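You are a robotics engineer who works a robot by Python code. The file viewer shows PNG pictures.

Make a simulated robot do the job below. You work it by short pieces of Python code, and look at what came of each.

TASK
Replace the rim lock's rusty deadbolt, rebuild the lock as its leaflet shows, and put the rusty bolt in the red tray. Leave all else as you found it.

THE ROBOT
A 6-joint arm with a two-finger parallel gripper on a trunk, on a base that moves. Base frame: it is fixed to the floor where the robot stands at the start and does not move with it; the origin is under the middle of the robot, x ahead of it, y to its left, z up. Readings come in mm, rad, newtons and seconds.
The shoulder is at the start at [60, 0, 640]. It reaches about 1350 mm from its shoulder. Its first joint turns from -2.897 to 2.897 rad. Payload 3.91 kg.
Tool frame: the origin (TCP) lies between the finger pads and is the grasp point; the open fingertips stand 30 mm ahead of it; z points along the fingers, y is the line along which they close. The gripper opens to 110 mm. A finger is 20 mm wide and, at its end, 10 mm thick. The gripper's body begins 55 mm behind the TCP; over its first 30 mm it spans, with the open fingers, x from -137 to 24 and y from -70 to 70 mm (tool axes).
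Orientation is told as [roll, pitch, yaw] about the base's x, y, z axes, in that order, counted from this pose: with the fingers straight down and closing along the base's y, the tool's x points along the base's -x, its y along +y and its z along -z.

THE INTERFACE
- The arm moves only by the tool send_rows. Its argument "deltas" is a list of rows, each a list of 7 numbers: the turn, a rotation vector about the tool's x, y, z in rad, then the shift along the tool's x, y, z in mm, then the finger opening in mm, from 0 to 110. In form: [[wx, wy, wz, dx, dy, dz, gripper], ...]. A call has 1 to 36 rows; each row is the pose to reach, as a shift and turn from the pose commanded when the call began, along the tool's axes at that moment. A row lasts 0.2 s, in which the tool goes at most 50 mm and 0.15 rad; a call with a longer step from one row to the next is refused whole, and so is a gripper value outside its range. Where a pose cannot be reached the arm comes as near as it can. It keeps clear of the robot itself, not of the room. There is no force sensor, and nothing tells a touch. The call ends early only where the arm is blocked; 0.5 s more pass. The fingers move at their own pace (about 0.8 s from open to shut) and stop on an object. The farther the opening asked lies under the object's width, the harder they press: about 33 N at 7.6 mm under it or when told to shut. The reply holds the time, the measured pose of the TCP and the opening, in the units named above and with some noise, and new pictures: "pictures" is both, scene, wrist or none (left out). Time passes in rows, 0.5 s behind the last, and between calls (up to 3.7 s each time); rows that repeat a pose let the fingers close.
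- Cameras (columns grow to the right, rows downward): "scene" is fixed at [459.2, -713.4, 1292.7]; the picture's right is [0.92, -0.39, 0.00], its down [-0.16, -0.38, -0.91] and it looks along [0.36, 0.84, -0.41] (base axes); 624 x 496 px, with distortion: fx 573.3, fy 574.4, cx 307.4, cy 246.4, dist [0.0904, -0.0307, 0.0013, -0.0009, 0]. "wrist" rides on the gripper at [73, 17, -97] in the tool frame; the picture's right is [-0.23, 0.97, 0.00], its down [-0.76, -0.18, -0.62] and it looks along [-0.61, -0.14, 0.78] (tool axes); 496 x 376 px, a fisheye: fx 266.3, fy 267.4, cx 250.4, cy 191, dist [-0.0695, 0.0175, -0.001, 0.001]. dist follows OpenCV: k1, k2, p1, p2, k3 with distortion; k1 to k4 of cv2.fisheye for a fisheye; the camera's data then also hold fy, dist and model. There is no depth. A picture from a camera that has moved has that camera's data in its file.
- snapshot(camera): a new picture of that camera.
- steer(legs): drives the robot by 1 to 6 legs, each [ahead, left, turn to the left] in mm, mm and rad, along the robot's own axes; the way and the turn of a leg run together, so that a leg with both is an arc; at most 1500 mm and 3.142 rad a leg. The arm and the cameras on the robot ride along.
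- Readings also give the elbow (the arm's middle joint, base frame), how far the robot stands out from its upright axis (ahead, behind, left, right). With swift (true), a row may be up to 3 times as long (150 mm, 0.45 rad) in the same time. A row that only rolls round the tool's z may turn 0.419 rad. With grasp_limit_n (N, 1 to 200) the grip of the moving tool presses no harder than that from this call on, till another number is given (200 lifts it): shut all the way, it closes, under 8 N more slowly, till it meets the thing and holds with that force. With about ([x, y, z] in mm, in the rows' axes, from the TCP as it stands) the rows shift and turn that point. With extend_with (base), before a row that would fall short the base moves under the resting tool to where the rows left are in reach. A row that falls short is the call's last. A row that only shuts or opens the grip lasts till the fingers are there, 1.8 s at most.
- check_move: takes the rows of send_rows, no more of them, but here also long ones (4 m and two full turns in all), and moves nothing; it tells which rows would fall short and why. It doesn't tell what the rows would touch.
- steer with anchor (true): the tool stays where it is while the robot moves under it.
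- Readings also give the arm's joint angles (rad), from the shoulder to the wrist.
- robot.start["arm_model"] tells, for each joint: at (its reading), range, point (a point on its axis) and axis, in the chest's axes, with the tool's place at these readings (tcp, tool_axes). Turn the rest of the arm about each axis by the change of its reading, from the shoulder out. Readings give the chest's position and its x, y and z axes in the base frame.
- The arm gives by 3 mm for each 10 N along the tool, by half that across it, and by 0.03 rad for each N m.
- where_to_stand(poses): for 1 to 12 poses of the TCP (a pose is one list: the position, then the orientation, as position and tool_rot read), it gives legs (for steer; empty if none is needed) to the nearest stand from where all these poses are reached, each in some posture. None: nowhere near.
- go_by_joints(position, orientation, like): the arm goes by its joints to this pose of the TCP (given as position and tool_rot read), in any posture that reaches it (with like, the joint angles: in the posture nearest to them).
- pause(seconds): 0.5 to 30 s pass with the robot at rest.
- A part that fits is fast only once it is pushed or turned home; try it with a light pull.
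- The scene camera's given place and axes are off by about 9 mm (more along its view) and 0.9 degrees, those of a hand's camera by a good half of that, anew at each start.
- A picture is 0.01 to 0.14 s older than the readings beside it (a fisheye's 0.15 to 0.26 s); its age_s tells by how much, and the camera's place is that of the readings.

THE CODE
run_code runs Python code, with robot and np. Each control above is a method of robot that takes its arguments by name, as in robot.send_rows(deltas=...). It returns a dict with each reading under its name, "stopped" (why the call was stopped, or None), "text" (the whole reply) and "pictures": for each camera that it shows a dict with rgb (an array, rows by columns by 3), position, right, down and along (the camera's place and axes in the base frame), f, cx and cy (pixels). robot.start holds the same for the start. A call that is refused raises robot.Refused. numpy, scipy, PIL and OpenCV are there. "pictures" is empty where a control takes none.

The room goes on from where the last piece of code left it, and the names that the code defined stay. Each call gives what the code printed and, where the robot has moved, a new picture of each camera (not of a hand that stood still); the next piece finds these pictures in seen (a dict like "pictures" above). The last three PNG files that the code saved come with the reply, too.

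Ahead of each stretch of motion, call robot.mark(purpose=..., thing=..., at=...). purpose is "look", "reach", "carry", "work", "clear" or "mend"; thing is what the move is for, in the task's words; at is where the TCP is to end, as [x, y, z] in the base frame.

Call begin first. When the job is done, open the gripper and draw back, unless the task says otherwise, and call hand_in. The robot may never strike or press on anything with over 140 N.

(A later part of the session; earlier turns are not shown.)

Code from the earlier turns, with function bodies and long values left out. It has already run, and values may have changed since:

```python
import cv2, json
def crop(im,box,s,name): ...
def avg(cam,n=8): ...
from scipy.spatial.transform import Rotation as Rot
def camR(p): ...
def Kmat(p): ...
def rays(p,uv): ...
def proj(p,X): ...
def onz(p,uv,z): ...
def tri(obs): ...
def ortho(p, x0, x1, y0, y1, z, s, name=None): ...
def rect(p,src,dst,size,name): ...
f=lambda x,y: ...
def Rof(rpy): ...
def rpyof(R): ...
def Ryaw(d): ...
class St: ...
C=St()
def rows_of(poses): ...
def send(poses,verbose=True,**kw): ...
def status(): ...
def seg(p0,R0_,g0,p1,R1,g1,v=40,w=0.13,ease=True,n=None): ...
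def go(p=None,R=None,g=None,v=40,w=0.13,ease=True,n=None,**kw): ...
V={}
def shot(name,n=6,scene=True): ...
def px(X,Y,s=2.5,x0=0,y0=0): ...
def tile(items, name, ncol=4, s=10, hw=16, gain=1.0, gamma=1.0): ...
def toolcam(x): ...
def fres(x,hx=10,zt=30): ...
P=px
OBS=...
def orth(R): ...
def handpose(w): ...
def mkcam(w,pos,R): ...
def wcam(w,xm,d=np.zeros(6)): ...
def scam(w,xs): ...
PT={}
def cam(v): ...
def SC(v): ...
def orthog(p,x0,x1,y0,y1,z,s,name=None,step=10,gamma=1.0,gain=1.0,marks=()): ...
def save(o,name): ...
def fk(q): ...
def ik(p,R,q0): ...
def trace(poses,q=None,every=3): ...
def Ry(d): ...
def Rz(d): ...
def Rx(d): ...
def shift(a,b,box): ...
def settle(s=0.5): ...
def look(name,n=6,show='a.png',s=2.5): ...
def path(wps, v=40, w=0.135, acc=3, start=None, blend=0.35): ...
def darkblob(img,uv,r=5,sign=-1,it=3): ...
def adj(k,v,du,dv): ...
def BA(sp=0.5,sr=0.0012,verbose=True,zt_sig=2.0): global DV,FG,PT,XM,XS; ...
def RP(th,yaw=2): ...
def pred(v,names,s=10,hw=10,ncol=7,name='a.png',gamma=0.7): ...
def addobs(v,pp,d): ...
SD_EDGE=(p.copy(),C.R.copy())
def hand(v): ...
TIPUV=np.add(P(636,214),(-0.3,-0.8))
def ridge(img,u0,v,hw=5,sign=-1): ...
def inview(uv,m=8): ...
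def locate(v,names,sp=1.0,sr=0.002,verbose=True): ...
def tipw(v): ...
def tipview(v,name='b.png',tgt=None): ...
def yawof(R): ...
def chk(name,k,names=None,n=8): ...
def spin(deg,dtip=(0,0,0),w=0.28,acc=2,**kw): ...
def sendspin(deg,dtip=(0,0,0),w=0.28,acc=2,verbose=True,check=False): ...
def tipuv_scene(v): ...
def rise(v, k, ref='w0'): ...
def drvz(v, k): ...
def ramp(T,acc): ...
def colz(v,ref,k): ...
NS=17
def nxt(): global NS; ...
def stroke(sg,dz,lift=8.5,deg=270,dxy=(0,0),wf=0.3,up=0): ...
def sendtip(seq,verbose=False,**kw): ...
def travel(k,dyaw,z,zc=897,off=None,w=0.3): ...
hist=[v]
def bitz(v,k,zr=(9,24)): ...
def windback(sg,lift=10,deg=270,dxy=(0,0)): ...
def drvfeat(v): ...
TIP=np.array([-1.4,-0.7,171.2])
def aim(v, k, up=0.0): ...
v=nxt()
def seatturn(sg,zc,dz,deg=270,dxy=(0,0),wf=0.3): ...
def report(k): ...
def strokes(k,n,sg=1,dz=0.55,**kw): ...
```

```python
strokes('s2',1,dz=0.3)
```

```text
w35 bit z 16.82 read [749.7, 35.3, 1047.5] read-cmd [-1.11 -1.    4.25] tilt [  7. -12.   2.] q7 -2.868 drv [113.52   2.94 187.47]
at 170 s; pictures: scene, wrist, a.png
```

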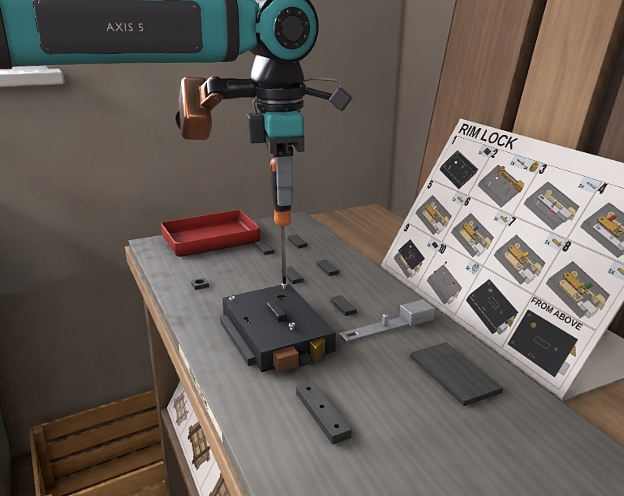

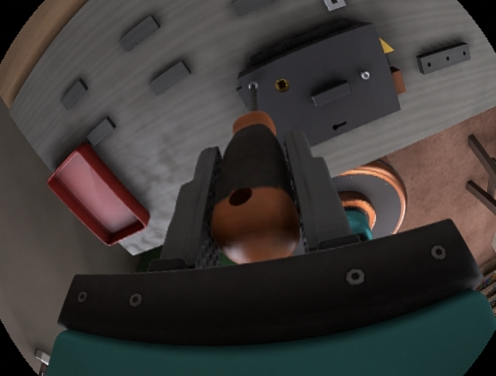

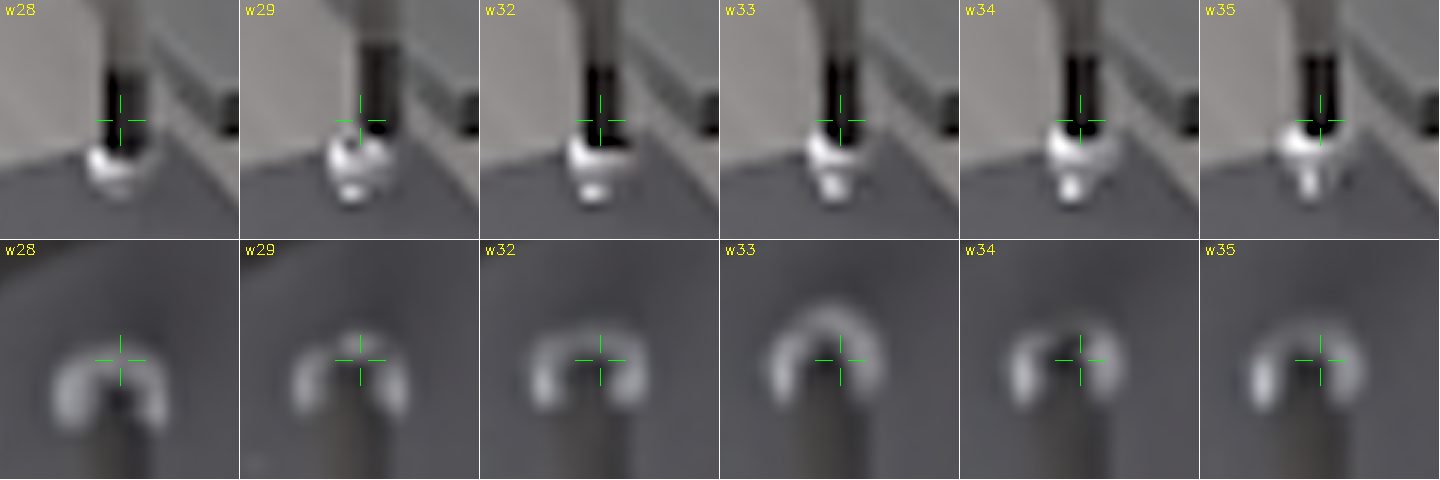

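```python
OFF=np.array([0.4,1.2,0]); TIP=np.array([-1.8,-0.8,171.2])
robot.mark(purpose='carry',thing='screwdriver to cover screw 1',at=[665,35,1048])
sendtip(travel('s1',-330,876.5,zc=892),True,swift=True)
v=nxt(); chk(v,'s1',['h1','h2','h3','ring'],n=10)
u2=proj(SC(v),PT['s2'])[0]; u3=proj(SC(v),PT['s3'])[0]
tile([(V[a]['S']['f32'],tuple(u-[0,2]),a) for u in (u2,u3) for a in ('w0',v)],'a.png',ncol=4,s=14,hw=10,gamma=0.7); print(rise(v,'s2'),rise(v,'s3'))
```

```text
t 176.0 cmd [ 665.57   34.   1047.7 ] err [-0.67  0.3   1.8 ] rerr(mrad) [ 1.2 -0.7  3.9] w 32.7 q [-0.056, 0.012, 0.0, 1.597, 0.0, 1.529, 2.897]
w36 hand [ 665.85   33.03 1049.  ] -cmd [ 0.28 -0.97  1.3 ] rot [-0.8  1.2  5. ] read-cmd [-0.77  0.3   1.9 ] w 32.7
locate [-0.32 -0.35  1.45] [-0.96  0.17 -0.69] {'h1': [0.1, -0.0], 'h2': [-0.1, 0.0], 'h3': [0.1, 0.1], 'ring': [-0.1, -0.0]}
tip-screw [ 0.12 -0.43  4.87] read [664.8, 34.3, 1049.6] yaw -163.0 q7 2.897
2.8585726672110328 2.9451671907087045
at 176 s; pictures: scene, wrist, b.png, a.png
```

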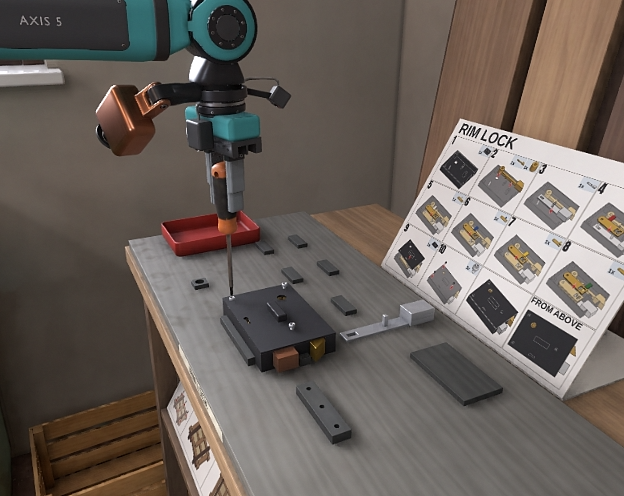

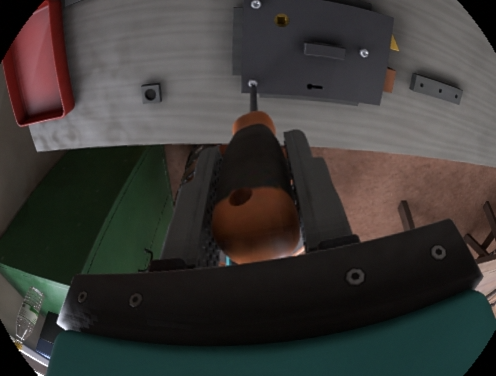

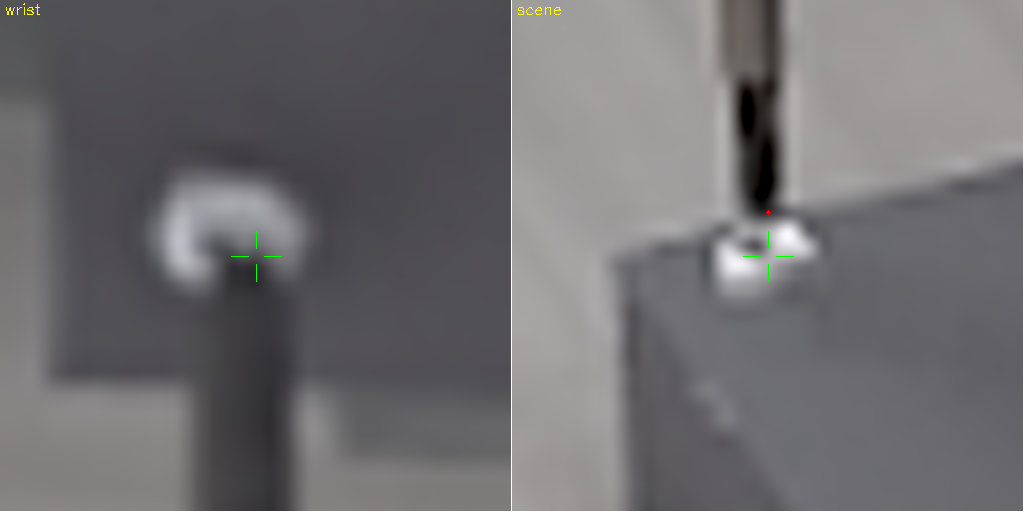

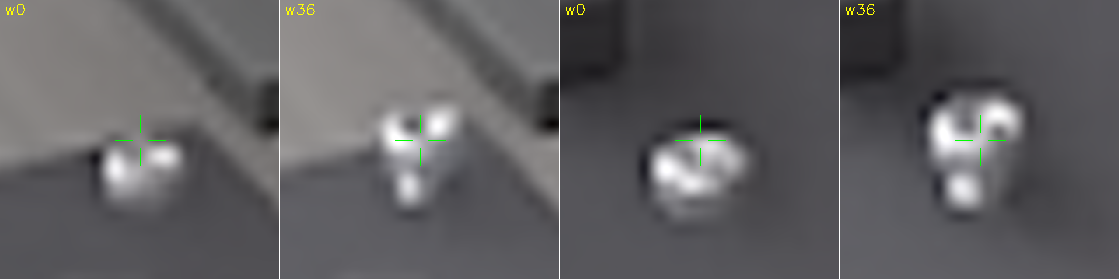

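```python
robot.mark(purpose='work',thing='cover screw 1 (undo)',at=[666,35,1040])
hist=[]
seatturn(+1,1039.3,0.7,deg=330,dxy=(0.3,0.5),wf=0.28); report('s1')
strokes('s1',2)
```

```text
w37 bit z 13.56 read [665.5, 32.8, 1043.0] read-cmd [ 0.01 -0.75  3.  ] tilt [ 0. -8.  2.] q7 -2.861 drv [113.97   3.   187.36]
w38 bit z 13.88 read [663.8, 33.0, 1043.9] read-cmd [-1.69 -0.55  3.35] tilt [ 2. -9. -4.] q7 -2.859 drv [113.86   2.72 187.72]
w39 bit z 14.16 read [665.4, 32.9, 1044.2] read-cmd [-0.09 -0.65  3.1 ] tilt [-2. -7.  1.] q7 -2.861 drv [113.96   2.84 187.78]
at 199 s; pictures: scene, wrist, a.png
```

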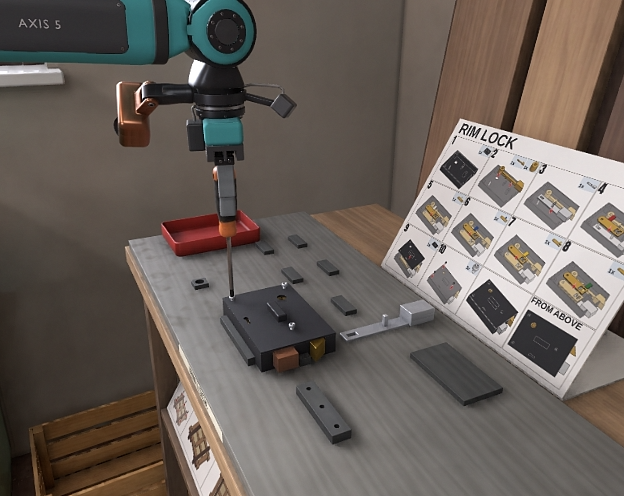

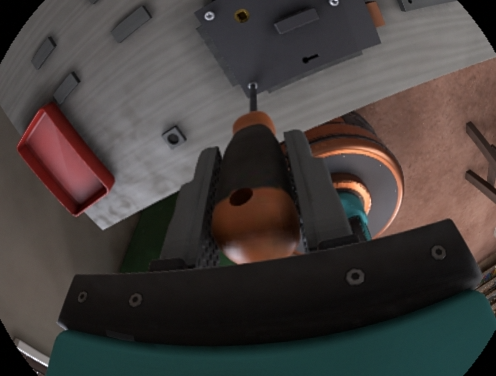

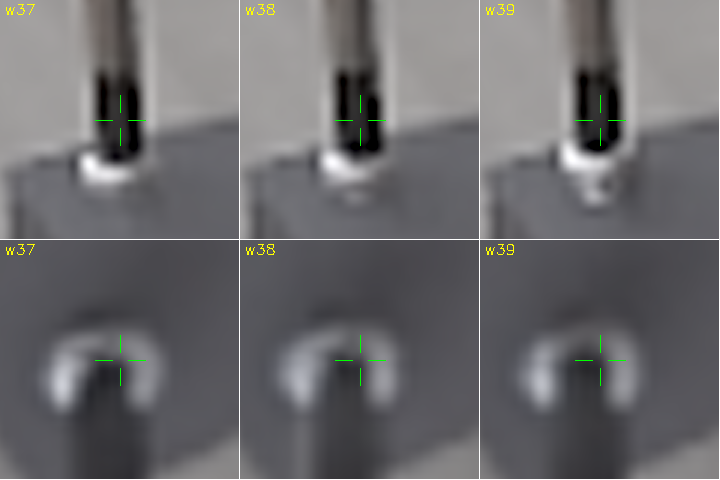

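```python
for i in range(4):
    strokes('s1',1)
    if C.last['position'][2]-C.p[2]>5.5: print('riding high'); break
```

```text
w40 bit z 18.68 read [664.2, 34.5, 1047.8] read-cmd [-1.29  0.95  6.15] tilt [  6. -14.   0.] q7 -2.861 drv [113.69   2.52 188.19]
riding high
at 207 s; pictures: scene, wrist, a.png
```

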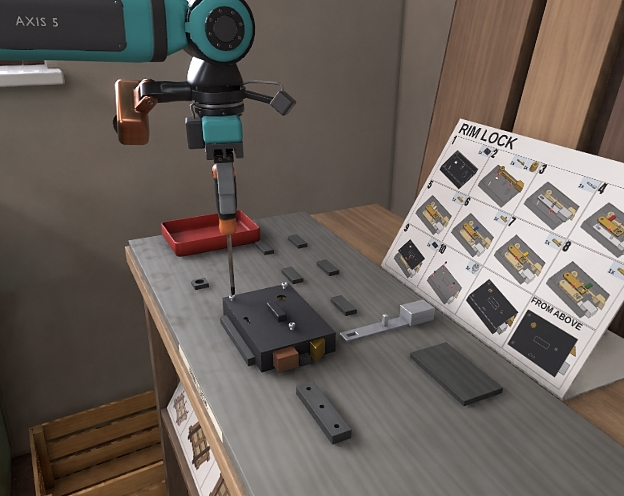

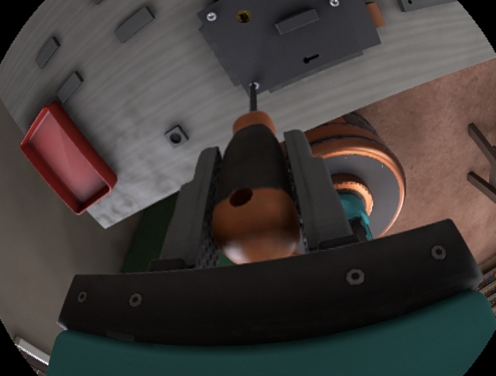

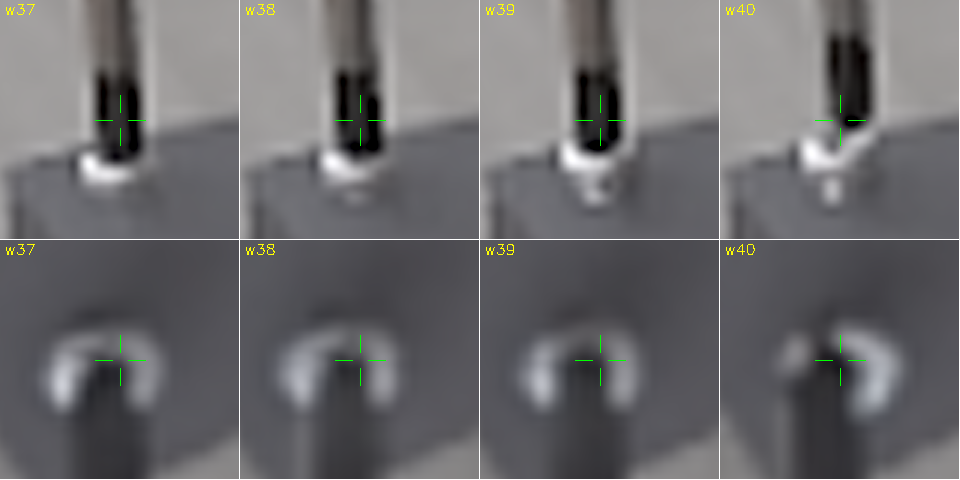

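```python
def scr_wrist(v,uv0):
    g=V[v]['f32'].mean(2); u0,v0=int(round(uv0[0])),int(round(uv0[1])); a=g[v0-8:v0+9,u0-8:u0+9]; bg=np.median(a); m=a-bg
    up=cv2.resize(m,None,fx=8,fy=8,interpolation=cv2.INTER_CUBIC); mask=(up>0.35*up.max()).astype(np.uint8)
    pts=cv2.findNonZero(mask); (cx,cy),r=cv2.minEnclosingCircle(pts); x=pts[:,0,0]
    return np.array([u0-8+(x.min()+x.max()+1)/16-.5,v0-8+(pts[:,0,1].min())/8-.5+3.9]),r/8
def bit_scene(v,k,zt):
    c=SC(v); g=c['f32'].mean(2); a=proj(c,PT[k]+[0,0,zt+10])[0]; b=proj(c,PT[k]+[0,0,zt+4])[0]; u=int(round(b[0]))
    pr=g[int(round(a[1])):int(round(b[1]))+1,u-7:u+8].mean(0); i=np.argmin(np.convolve(pr,[1,1,1],'same')[2:-2])+2
    lo=pr[i-1:i+2].min(); e=[]
    for sg in (-1,1):
        hi=pr[np.clip(i+sg*np.arange(3,5),0,14)].max(); mid=0.5*(lo+hi); j=i
        while 0<j<14 and pr[j+sg]<mid: j+=sg
        e.append(j+sg*(mid-pr[j])/(pr[min(14,max(0,j+sg))]-pr[j]+1e-6))
    return u-7+np.mean(e)-(a[0]+b[0])/2
for a,k,zt in [('w37','s1',-1),('w38','s1',-1),('w39','s1',0),('w40','s1',2),('w36','s1',4),('w35','s2',2),('w32','s2',1),('w28','s2',0),('w25','s2',7),('w24','s3',2),('w19','s3',1),('w12','s3',0)]:
    print(a,scr_wrist(a,TIPUV)[0]-TIPUV,round(bit_scene(a,k,zt),2))
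windback(+1,10,deg=330); v=nxt(); chk(v,'s1',['h1','h2','h3','ring'],n=10); print(scr_wrist(v,TIPUV)[0]-TIPUV,bit_scene(v,'s1',7),rise(v,'s1'))
```

```text
w37 [-1.55  2.78] 0.1
w38 [1.08 2.03] 0.1
w39 [1.2  2.53] 0.09
w40 [0.26 1.53] 1.24
w36 [-1.67 -0.72] -0.22
w35 [-1.24  2.4 ] 0.12
w32 [-0.92  2.53] 0.25
w28 [-0.8   3.15] 0.44
w25 [-0.17 -1.22] -1.33
w24 [-0.74  2.78] -0.12
w19 [-0.55  2.9 ] 0.59
w12 [-1.05  1.4 ] 0.39
w41 hand [ 663.28   31.7  1051.36] -cmd [-2.59 -2.8  -0.29] rot [4.1 1.  6.4] read-cmd [-0.87 -2.2  -0.15] w 32.7
locate [ 1.33 -0.19  1.81] [-1.63 -0.85 -1.69] {'h1': [0.0, -0.1], 'h2': [0.1, 0.1], 'h3': [0.1, 0.1], 'ring': [-0.1, -0.1]}
tip-screw [-0.6  -0.87  7.59] read [665.0, 32.3, 1051.5] yaw -163.0 q7 2.894
[-2.11 -1.47] -0.2203149344721851 2.0941979271162574
at 211 s; pictures: scene, wrist, b.png
```

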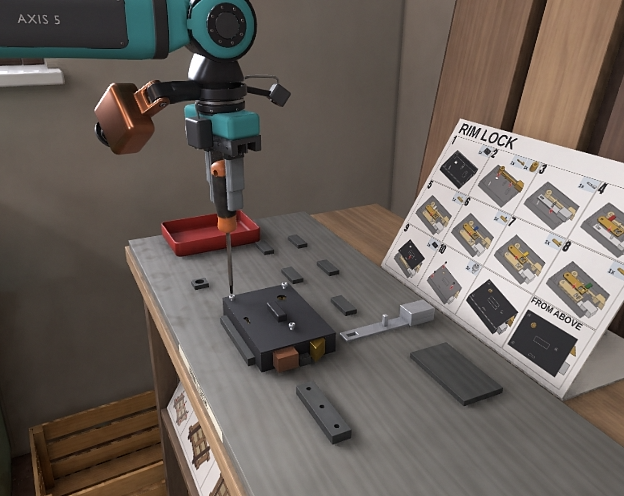

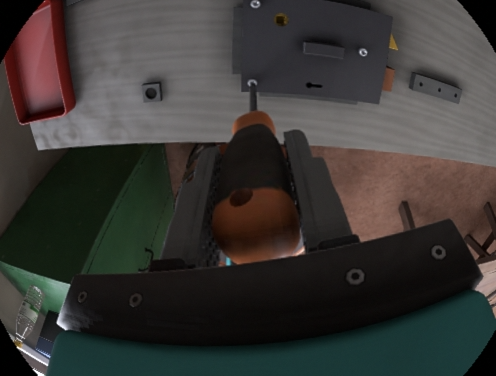

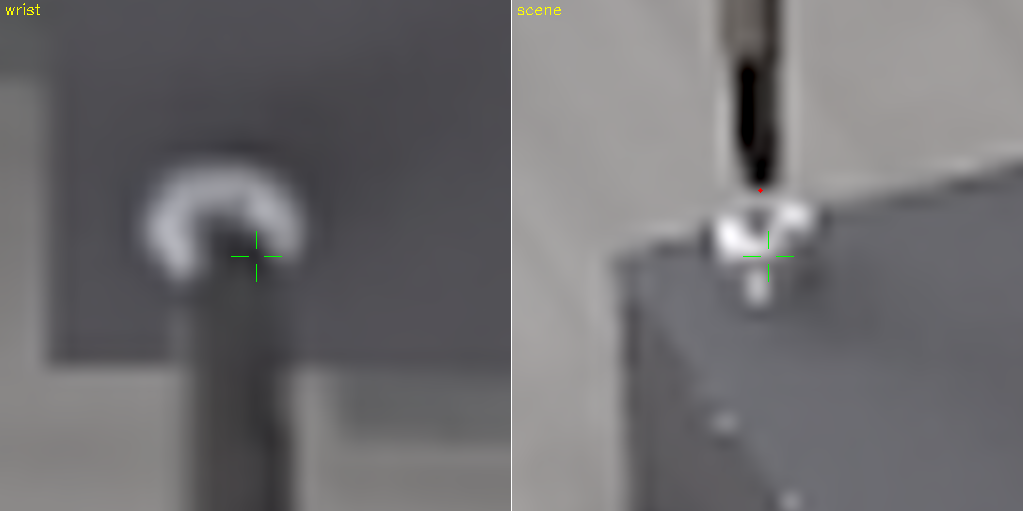

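```python
UREF=-1.45; SREF=0.12
def hover_err(k,zt):
    v=nxt(); settle(); shot(v,n=8)
    eu=(scr_wrist(v,TIPUV)[0]-TIPUV)[0]-UREF; es=bit_scene(v,k,zt)-SREF
    c=SC(v); J=(proj(c,PT[k]+np.eye(3)[:2])-proj(c,PT[k]))[:,0]
    c=cam(v); Jw=(proj(c,PT[k]+np.eye(3)[:2])-proj(c,PT[k]))[:,0]
    d=np.linalg.solve(np.array([Jw,J]),[eu,-es]); print(v,'hover: wrist',round(eu,2),'scene',round(es,2),'move',d,'rise',round(rise(v,k),2)); tipview(v,tgt=PT[k]); return d
seatturn(+1,1041.8,0.7,deg=330,dxy=(0.6,0.6)); report('s1')
windback(+1,9.5,deg=330); d=hover_err('s1',7)
```

```text
w42 bit z 15.54 read [664.9, 32.0, 1045.9] read-cmd [-1.19 -2.15  3.4 ] tilt [-1. -3. -4.] q7 -2.857 drv [113.87   2.75 188.01]
w43 hover: wrist 0.71 scene -0.35 move [ 0.33 -0.71] rise 2.22
at 222 s; pictures: scene, wrist, a.png, b.png
```

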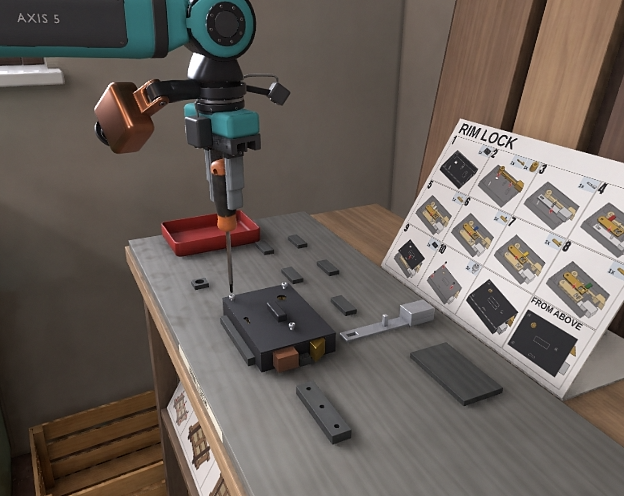

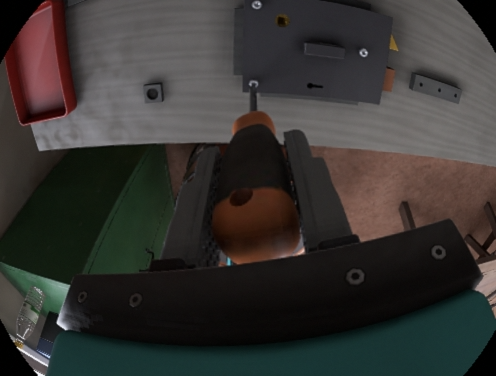

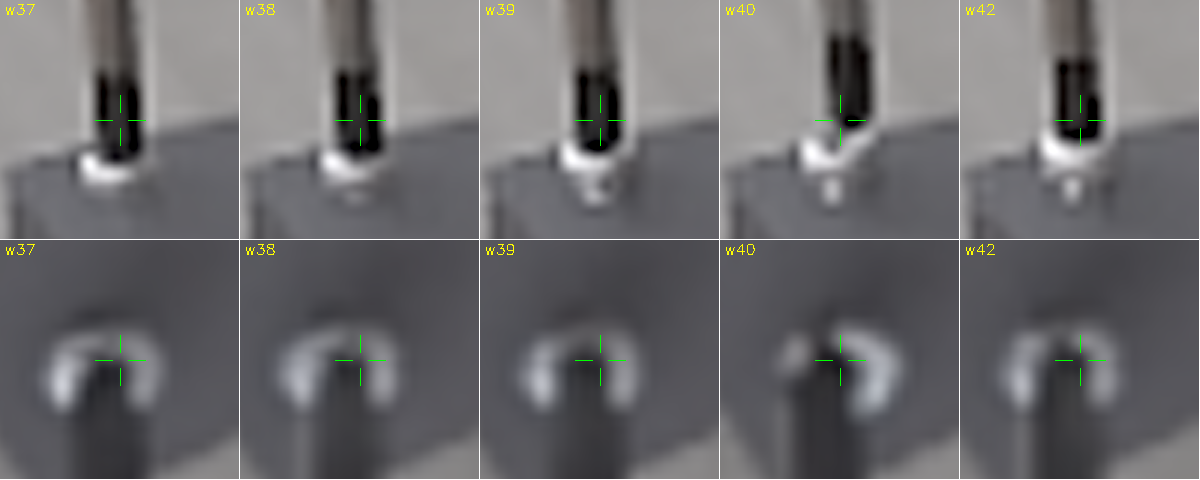

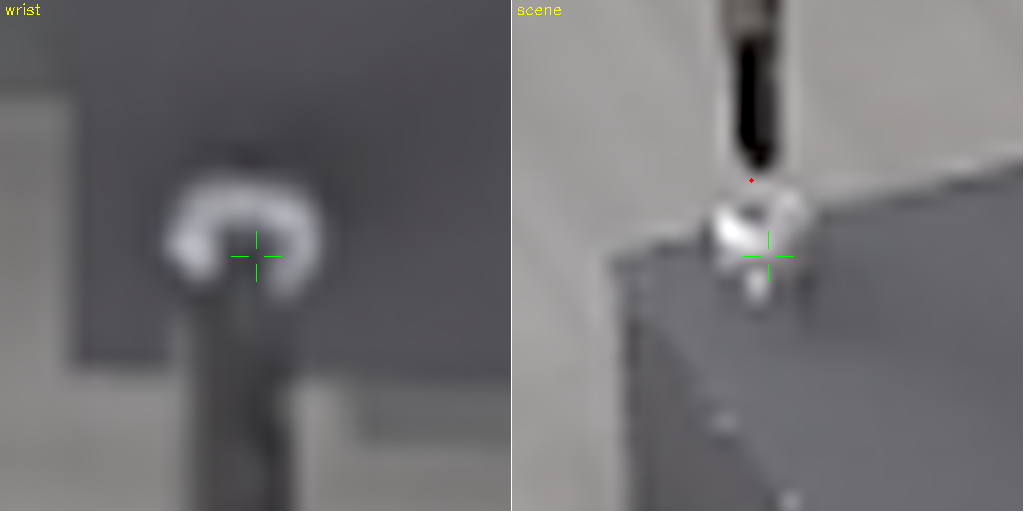

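```python
seatturn(+1,1042.5,0.6,deg=330,dxy=0.7*d); report('s1')
windback(+1,9.5,deg=330); d=hover_err('s1',8)
if np.linalg.norm(d)<2.2:
    seatturn(+1,1043.0,0.4,deg=330,dxy=0.7*d); report('s1')
```

```text
w44 bit z 15.66 read [667.8, 32.6, 1046.6] read-cmd [ 1.48 -1.05  3.5 ] tilt [ 1.  4. -2.] q7 -2.859 drv [113.95   2.8  188.03]
w45 hover: wrist -0.66 scene -0.76 move [1.42 0.78] rise 2.56
w46 bit z 17.0 read [665.7, 33.6, 1047.5] read-cmd [-1.61 -0.6   4.1 ] tilt [-7.  2.  1.] q7 -2.857 drv [114.18   2.83 187.92]
at 238 s; pictures: scene, wrist, b.png, a.png
```

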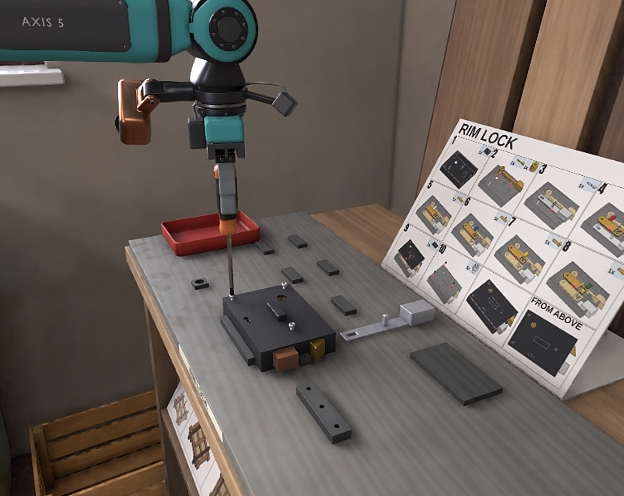

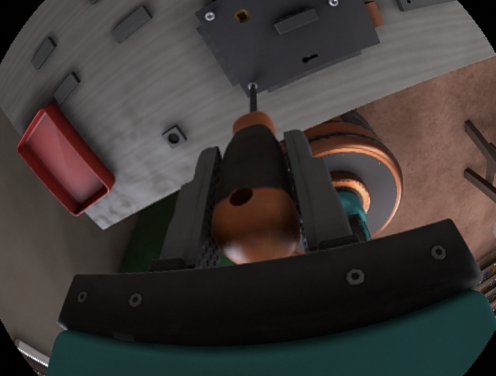

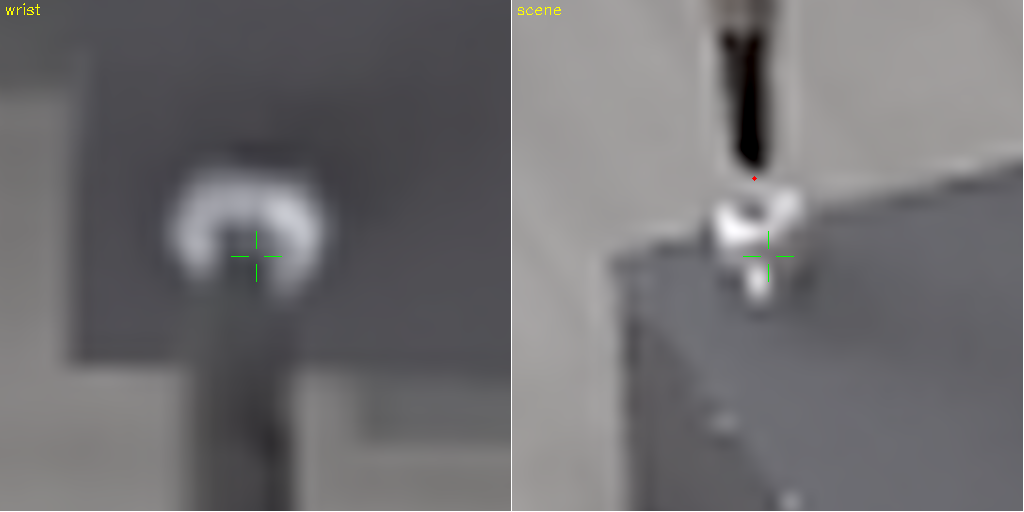

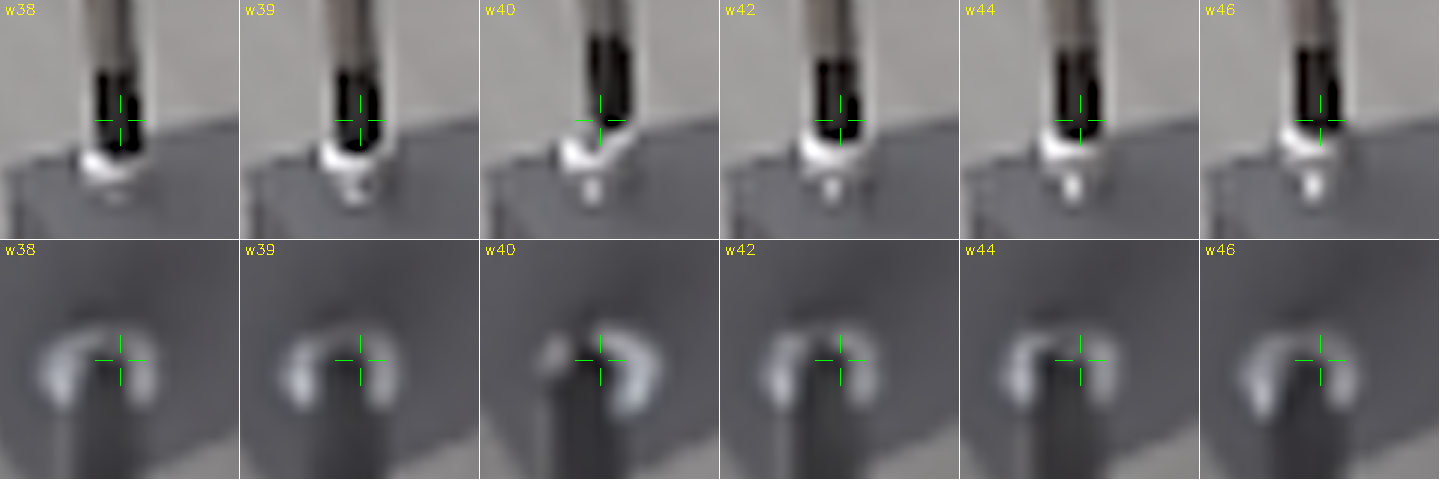

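```python
windback(+1,11,deg=330); d=hover_err('s1',10); v='w%d'%NS
u1=proj(SC(v),PT['s1'])[0]
tile([(V[a]['S']['f32'],tuple(u1-[0,2]),a) for a in ('w0','w41','w43','w45',v)]+[(V[a]['S']['f32'],tuple(u-[0,2]),a) for u in (u2,u3) for a in ('w0',v)],'a.png',ncol=5,s=14,hw=9,gamma=0.8)
```

```text
w47 hover: wrist 1.21 scene -0.01 move [-0.36 -1.29] rise 2.58
at 243 s; pictures: scene, wrist, b.png, a.png
```

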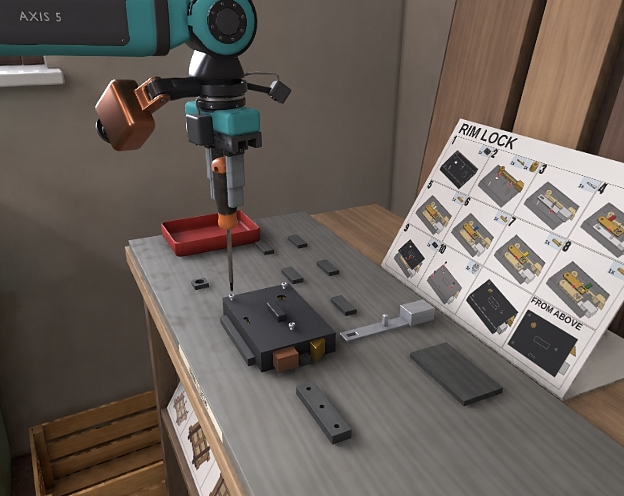

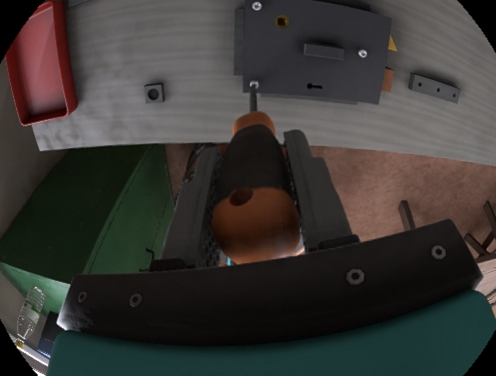

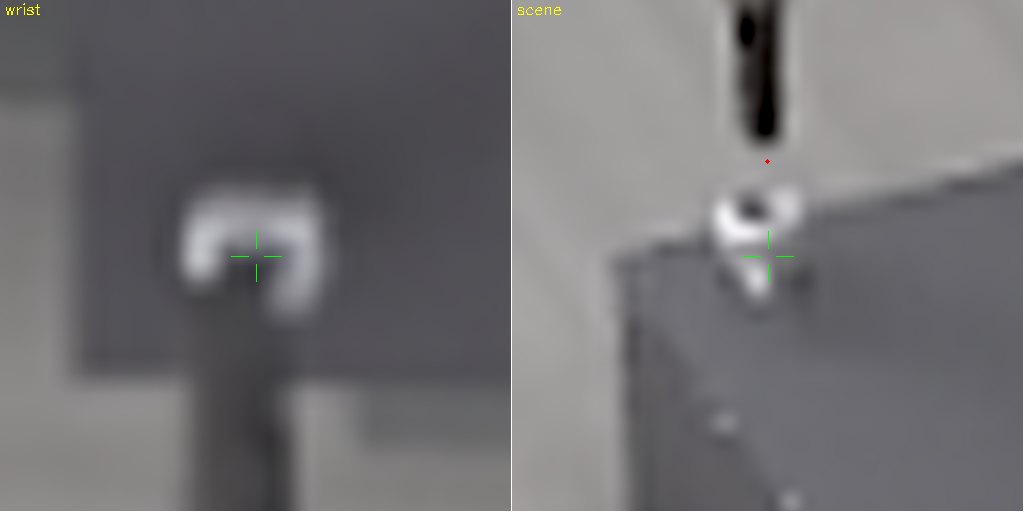

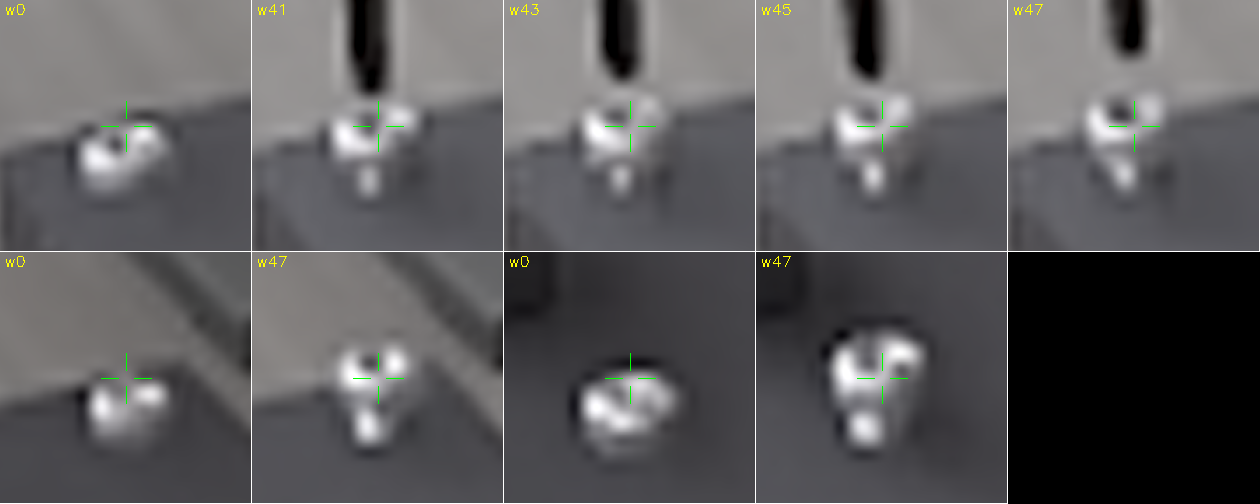

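```python
robot.mark(purpose='carry',thing='screwdriver',at=SD_EDGE[0].round().tolist())
pe,Re=SD_EDGE
ps=path([([667,25,1070],RP(0,17),0),([660,-140,1058],RP(22,12),0),([624,-270,990],RP(55,6),0),([610,-335,897],RP(84),0),(pe+[-1,0,9],Re,0)],w=0.11)
q=trace(ps,every=6); print([round((p+R[:,2]*171)[2]) for p,R,g in ps])
send(ps); v=nxt(); w=look(v)
```

```text
0 [ 667.45   31.31 1059.13] [-0.05  0.02  0.    1.57 -0.    1.54  2.89] 
6 [ 655.39 -156.65 1049.29] [ 0.33 -0.1   0.    1.76  0.25  1.09  2.54] 
12 [ 620.42 -286.63  966.21] [ 0.67 -0.14  0.    2.11  1.3   0.69  1.5 ] 
18 [ 615.85 -335.7   863.81] [0.77 0.05 0.   2.31 2.13 1.02 0.64] 
max step 0.247
[888, 897, 897, 896, 897, 898, 896, 892, 890, 890, 890, 891, 887, 884, 882, 880, 872, 859, 855]
t 247.3 cmd [ 615.85 -335.7   863.81] err [-1.15 -1.9   1.09] rerr(mrad) [-1.3  2.4  1.7] w 32.7 q [0.778, 0.035, 0.0, 2.316, 2.121, 1.018, 0.649]
w48 hand [ 613.54 -338.8   865.1 ] -cmd [-2.31 -3.1   1.29] rot [-2.3  6.1  1.4] read-cmd [-0.85 -2.1   0.99] w 32.7
at 248 s; pictures: scene, wrist, a.png
```

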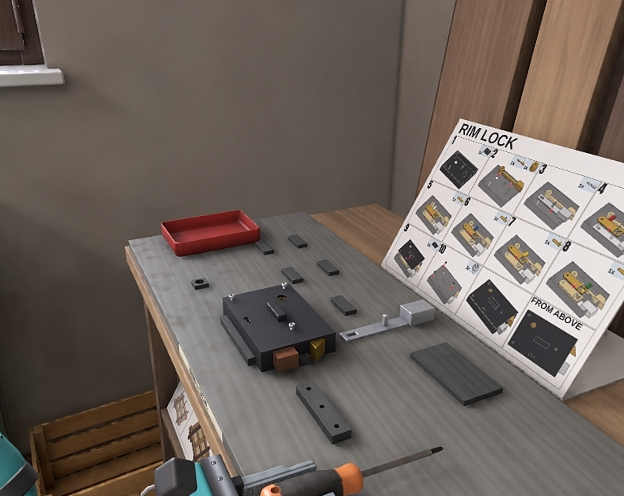

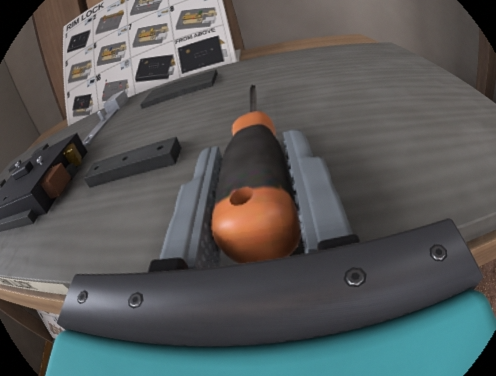

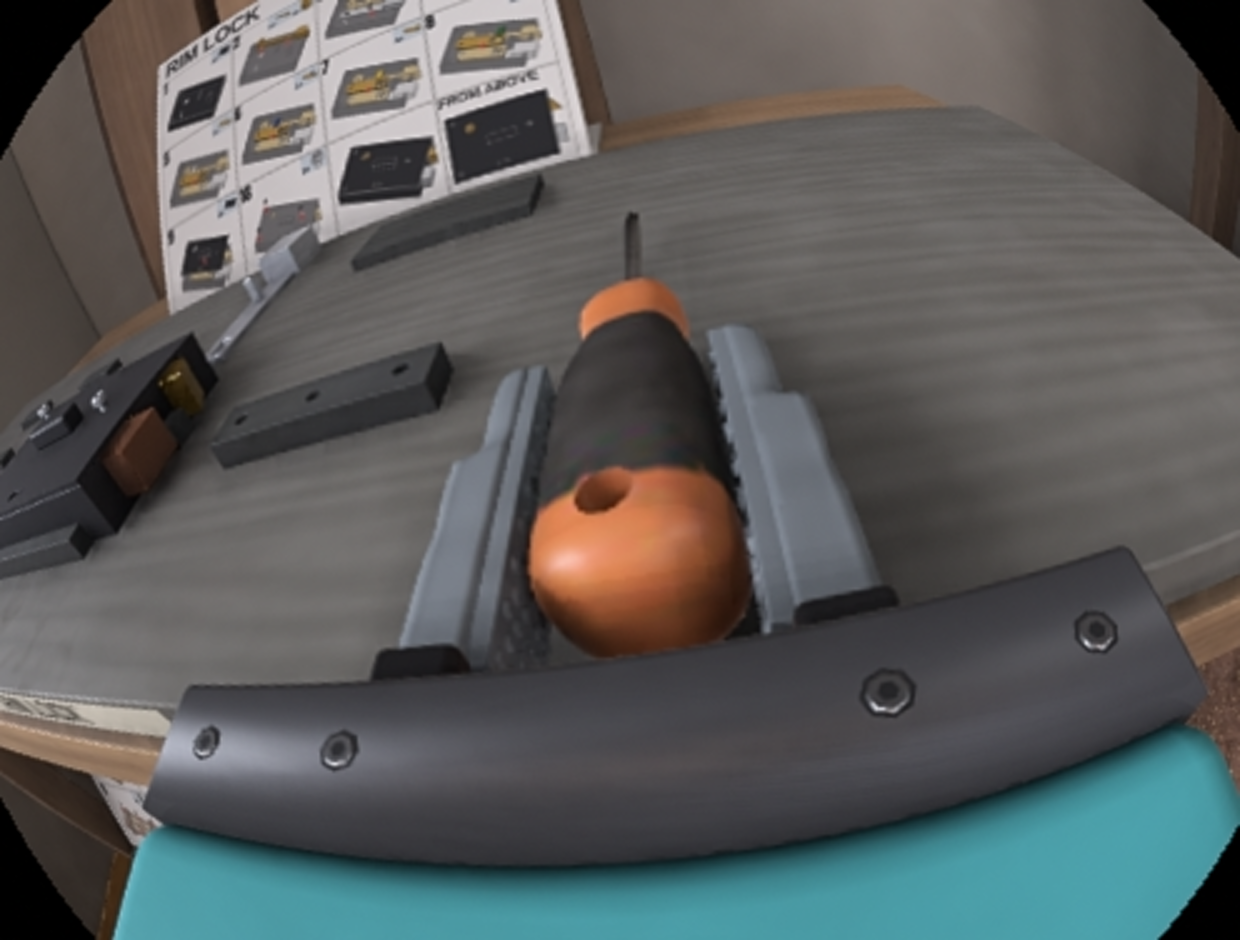

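```python
p=pe+[0,0,0.3]
send(seg(C.p,C.R,0,p,Re,0,n=3)+[(p,Re,0),(p,Re,44),(p,Re,54)])
v=nxt(); w=look(v,show=None); VSD=v
tile([(V['w8']['f32'],(254,150),'before'),(w['f32'],(254,150),'now')],'a.png',ncol=2,s=3,hw=110)
```

```text
t 249.9 cmd [ 616.85 -335.7   855.11] err [-0.05 -2.2   0.19] rerr(mrad) [-2.9 -0.7  2.8] w 53.6 q [0.777, 0.051, 0.0, 2.321, 2.133, 1.031, 0.625]
w49 hand [ 615.56 -338.91  856.5 ] -cmd [-1.3  -3.21  1.39] rot [-6.   3.1  2.2] read-cmd [ 0.15 -1.9   0.59] w 53.6
at 250 s; pictures: scene, wrist, a.png
```

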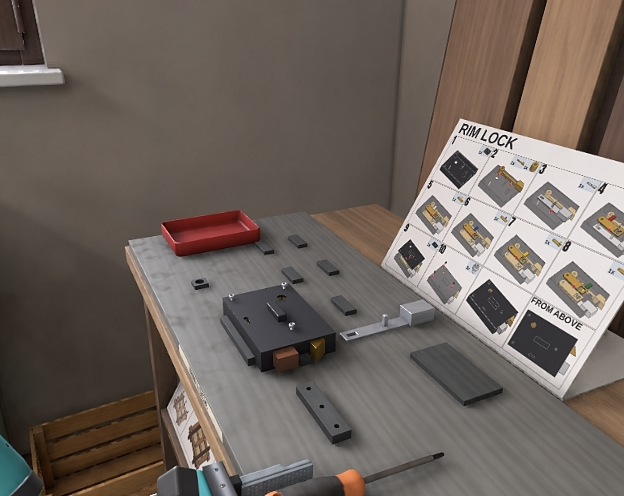

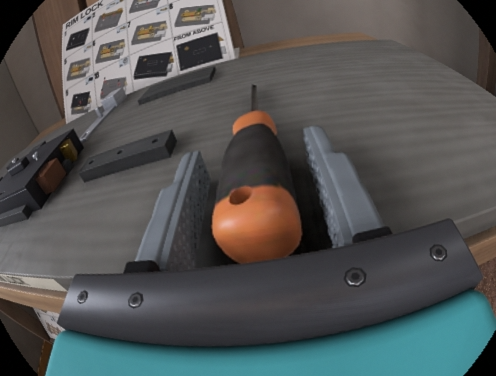

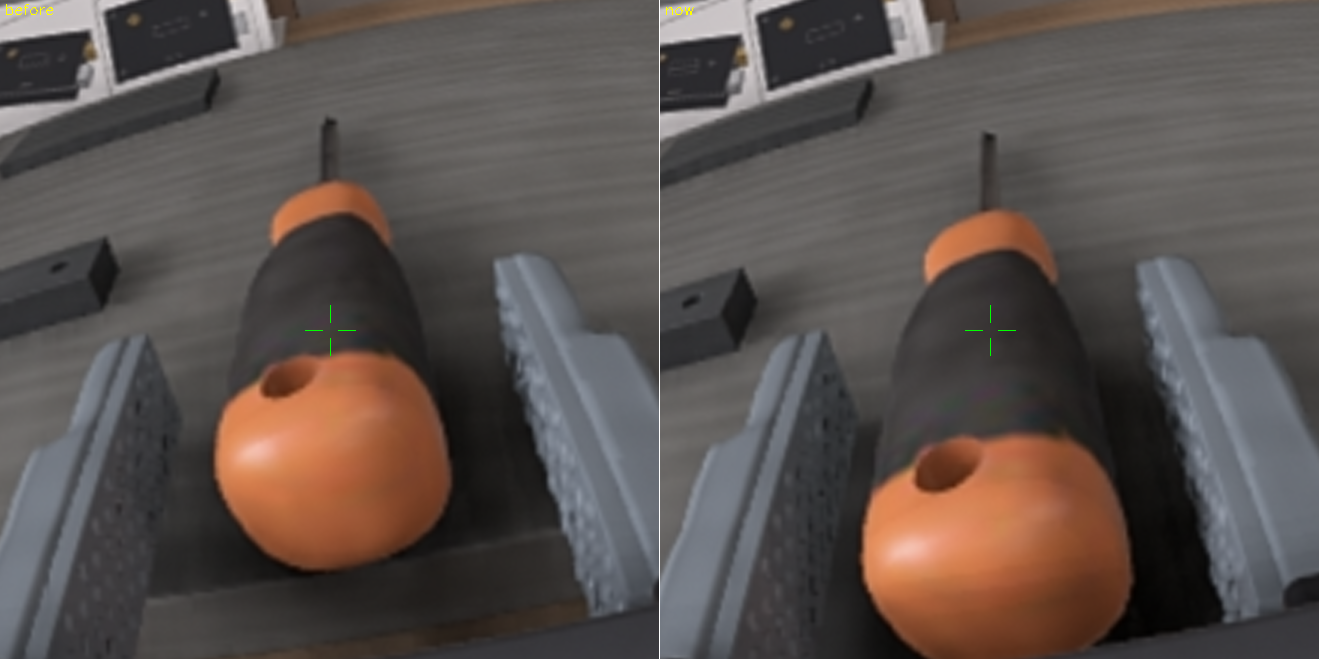

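```python
YL=-87.9
RL=Ryaw(YL)
robot.mark(purpose='reach',thing='cover screw 3',at=[716,-78,901])
ps=path([([608,-336,902],RP(80),54),([640,-250,945],RP(42,35),38),([700,-115,935],RP(8,80),24),([716,-78,922],RL,22)],w=0.125)
q=trace(ps,every=6)
send(ps); v=nxt(); w=look(v,n=10)
```

```text
0 [ 615.63 -335.75  861.59] [0.78 0.05 0.   2.31 2.12 1.01 0.65] 
6 [ 627.72 -283.    928.5 ] [ 0.7  -0.04  0.    2.06  1.15  0.92  1.37] 
12 [ 665.53 -192.55  940.74] [0.45 0.03 0.   1.83 0.5  1.19 1.56] 
18 [710.69 -90.27 926.31] [0.15 0.12 0.   1.71 0.05 1.32 1.44] 
20 [716. -78. 922.] [ 0.12  0.13  0.    1.71 -0.    1.31  1.41] 
max step 0.192
t 255.4 cmd [716. -78. 922.] err [-1.7  0.5  1.5] rerr(mrad) [-1.   1.   3.1] w 22.4 q [0.117, 0.113, 0.0, 1.709, -0.002, 1.314, 1.415]
w50 hand [714.66 -78.68 924.94] -cmd [-1.34 -0.68  2.94] rot [-1.9  0.1  2.8] read-cmd [-1.8  0.5  1.6] w 22.4
at 256 s; pictures: scene, wrist, a.png
```

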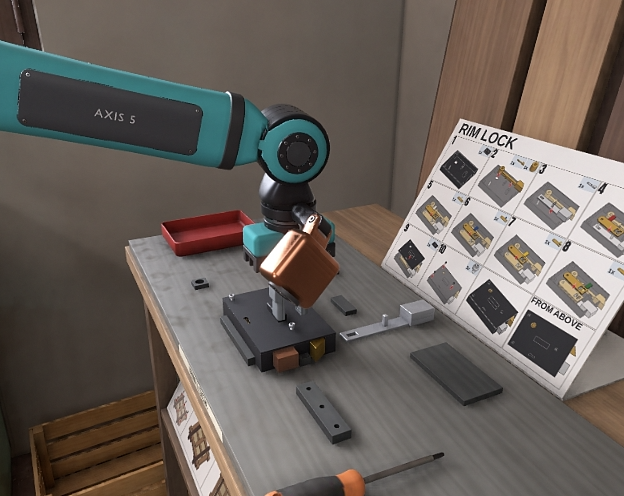

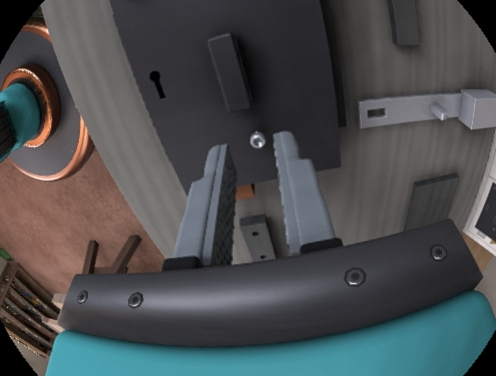

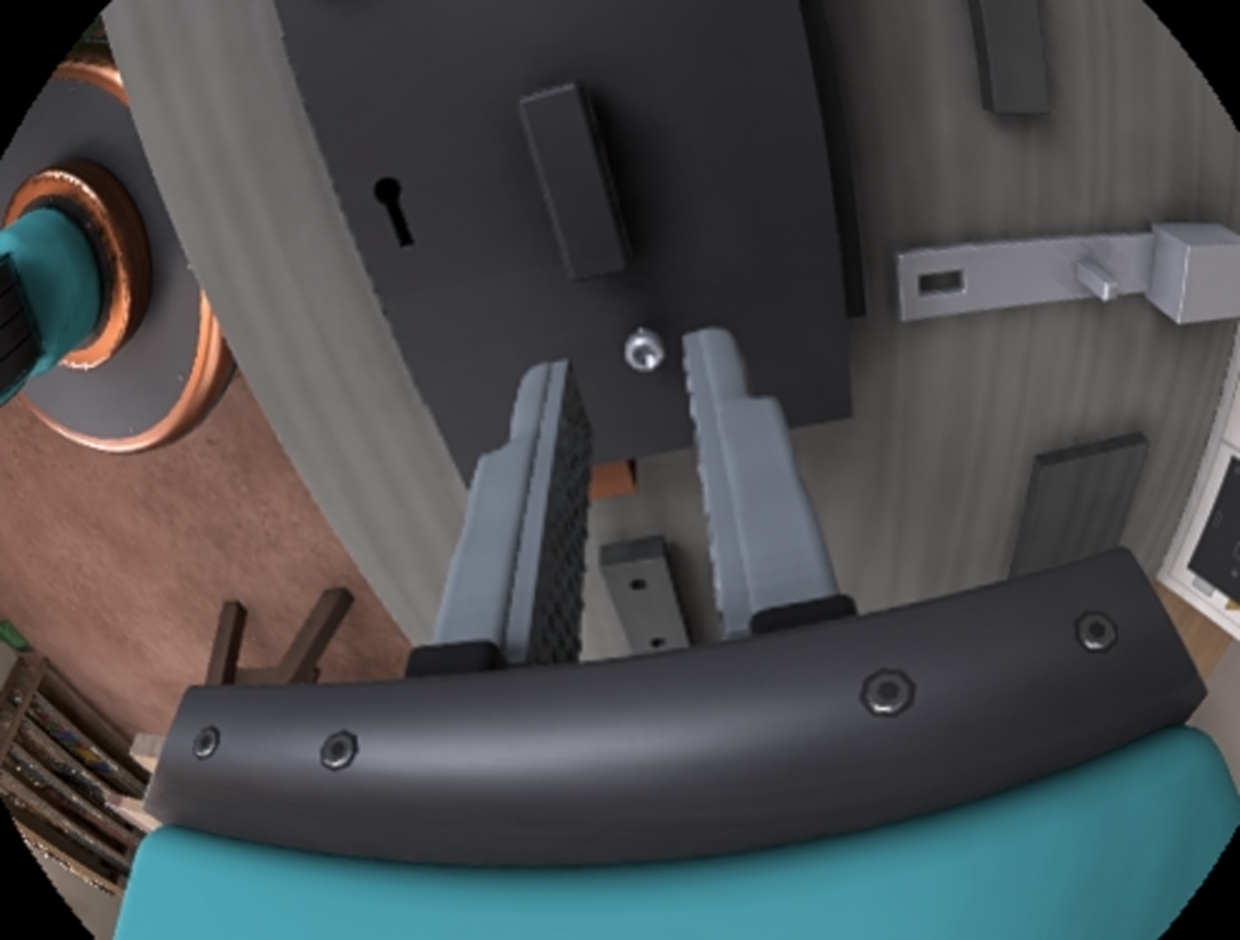

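```python
v50=v
OBS['key']={'w1':P(420,271,7,170,70),'w10':P(50,872,11,200,40),v50:P(387,190)}
OBS['h1'][v50]=darkblob(V[v50]['f32'],P(638,583),5); OBS['h2'][v50]=darkblob(V[v50]['f32'],P(657,643),4)
OBS['cFR'][v50]=P(851,417); OBS['plNL'][v50]=P(1037,467); OBS['plFL'][v50]=P(1147,440)
OBS['gA']={v50:P(522,101),'S':P(470,231,7,200,270)}   # grip top, near side, +y end
OBS['gB']={v50:P(571,279),'S':P(553,324,7,200,270)}   # grip top, near side, -y end
OBS['gC']={v50:P(623,270),'S':P(607,310,7,200,270)}
OBS['gD']={v50:P(579,88),'S':P(527,217,7,200,270)}
it=[(V[a]['f32'],OBS[k][a],k+' '+a) for k in ['key','gA','gB','gC','gD'] for a in OBS[k]]+[(V[v50]['f32'],OBS[k][v50],k) for k in ['h1','h2','cFR','plNL','plFL']]+[(V[v50]['f32'],P(644,350),'s3'),(V[v50]['f32'],P(568,360),'fl'),(V[v50]['f32'],P(594,432),'fl2'),(V[v50]['f32'],P(684,335),'fr')]
tile(it,'a.png',ncol=7,s=10,hw=10,gamma=0.6)
```

```text
at 256 s; pictures: a.png
```

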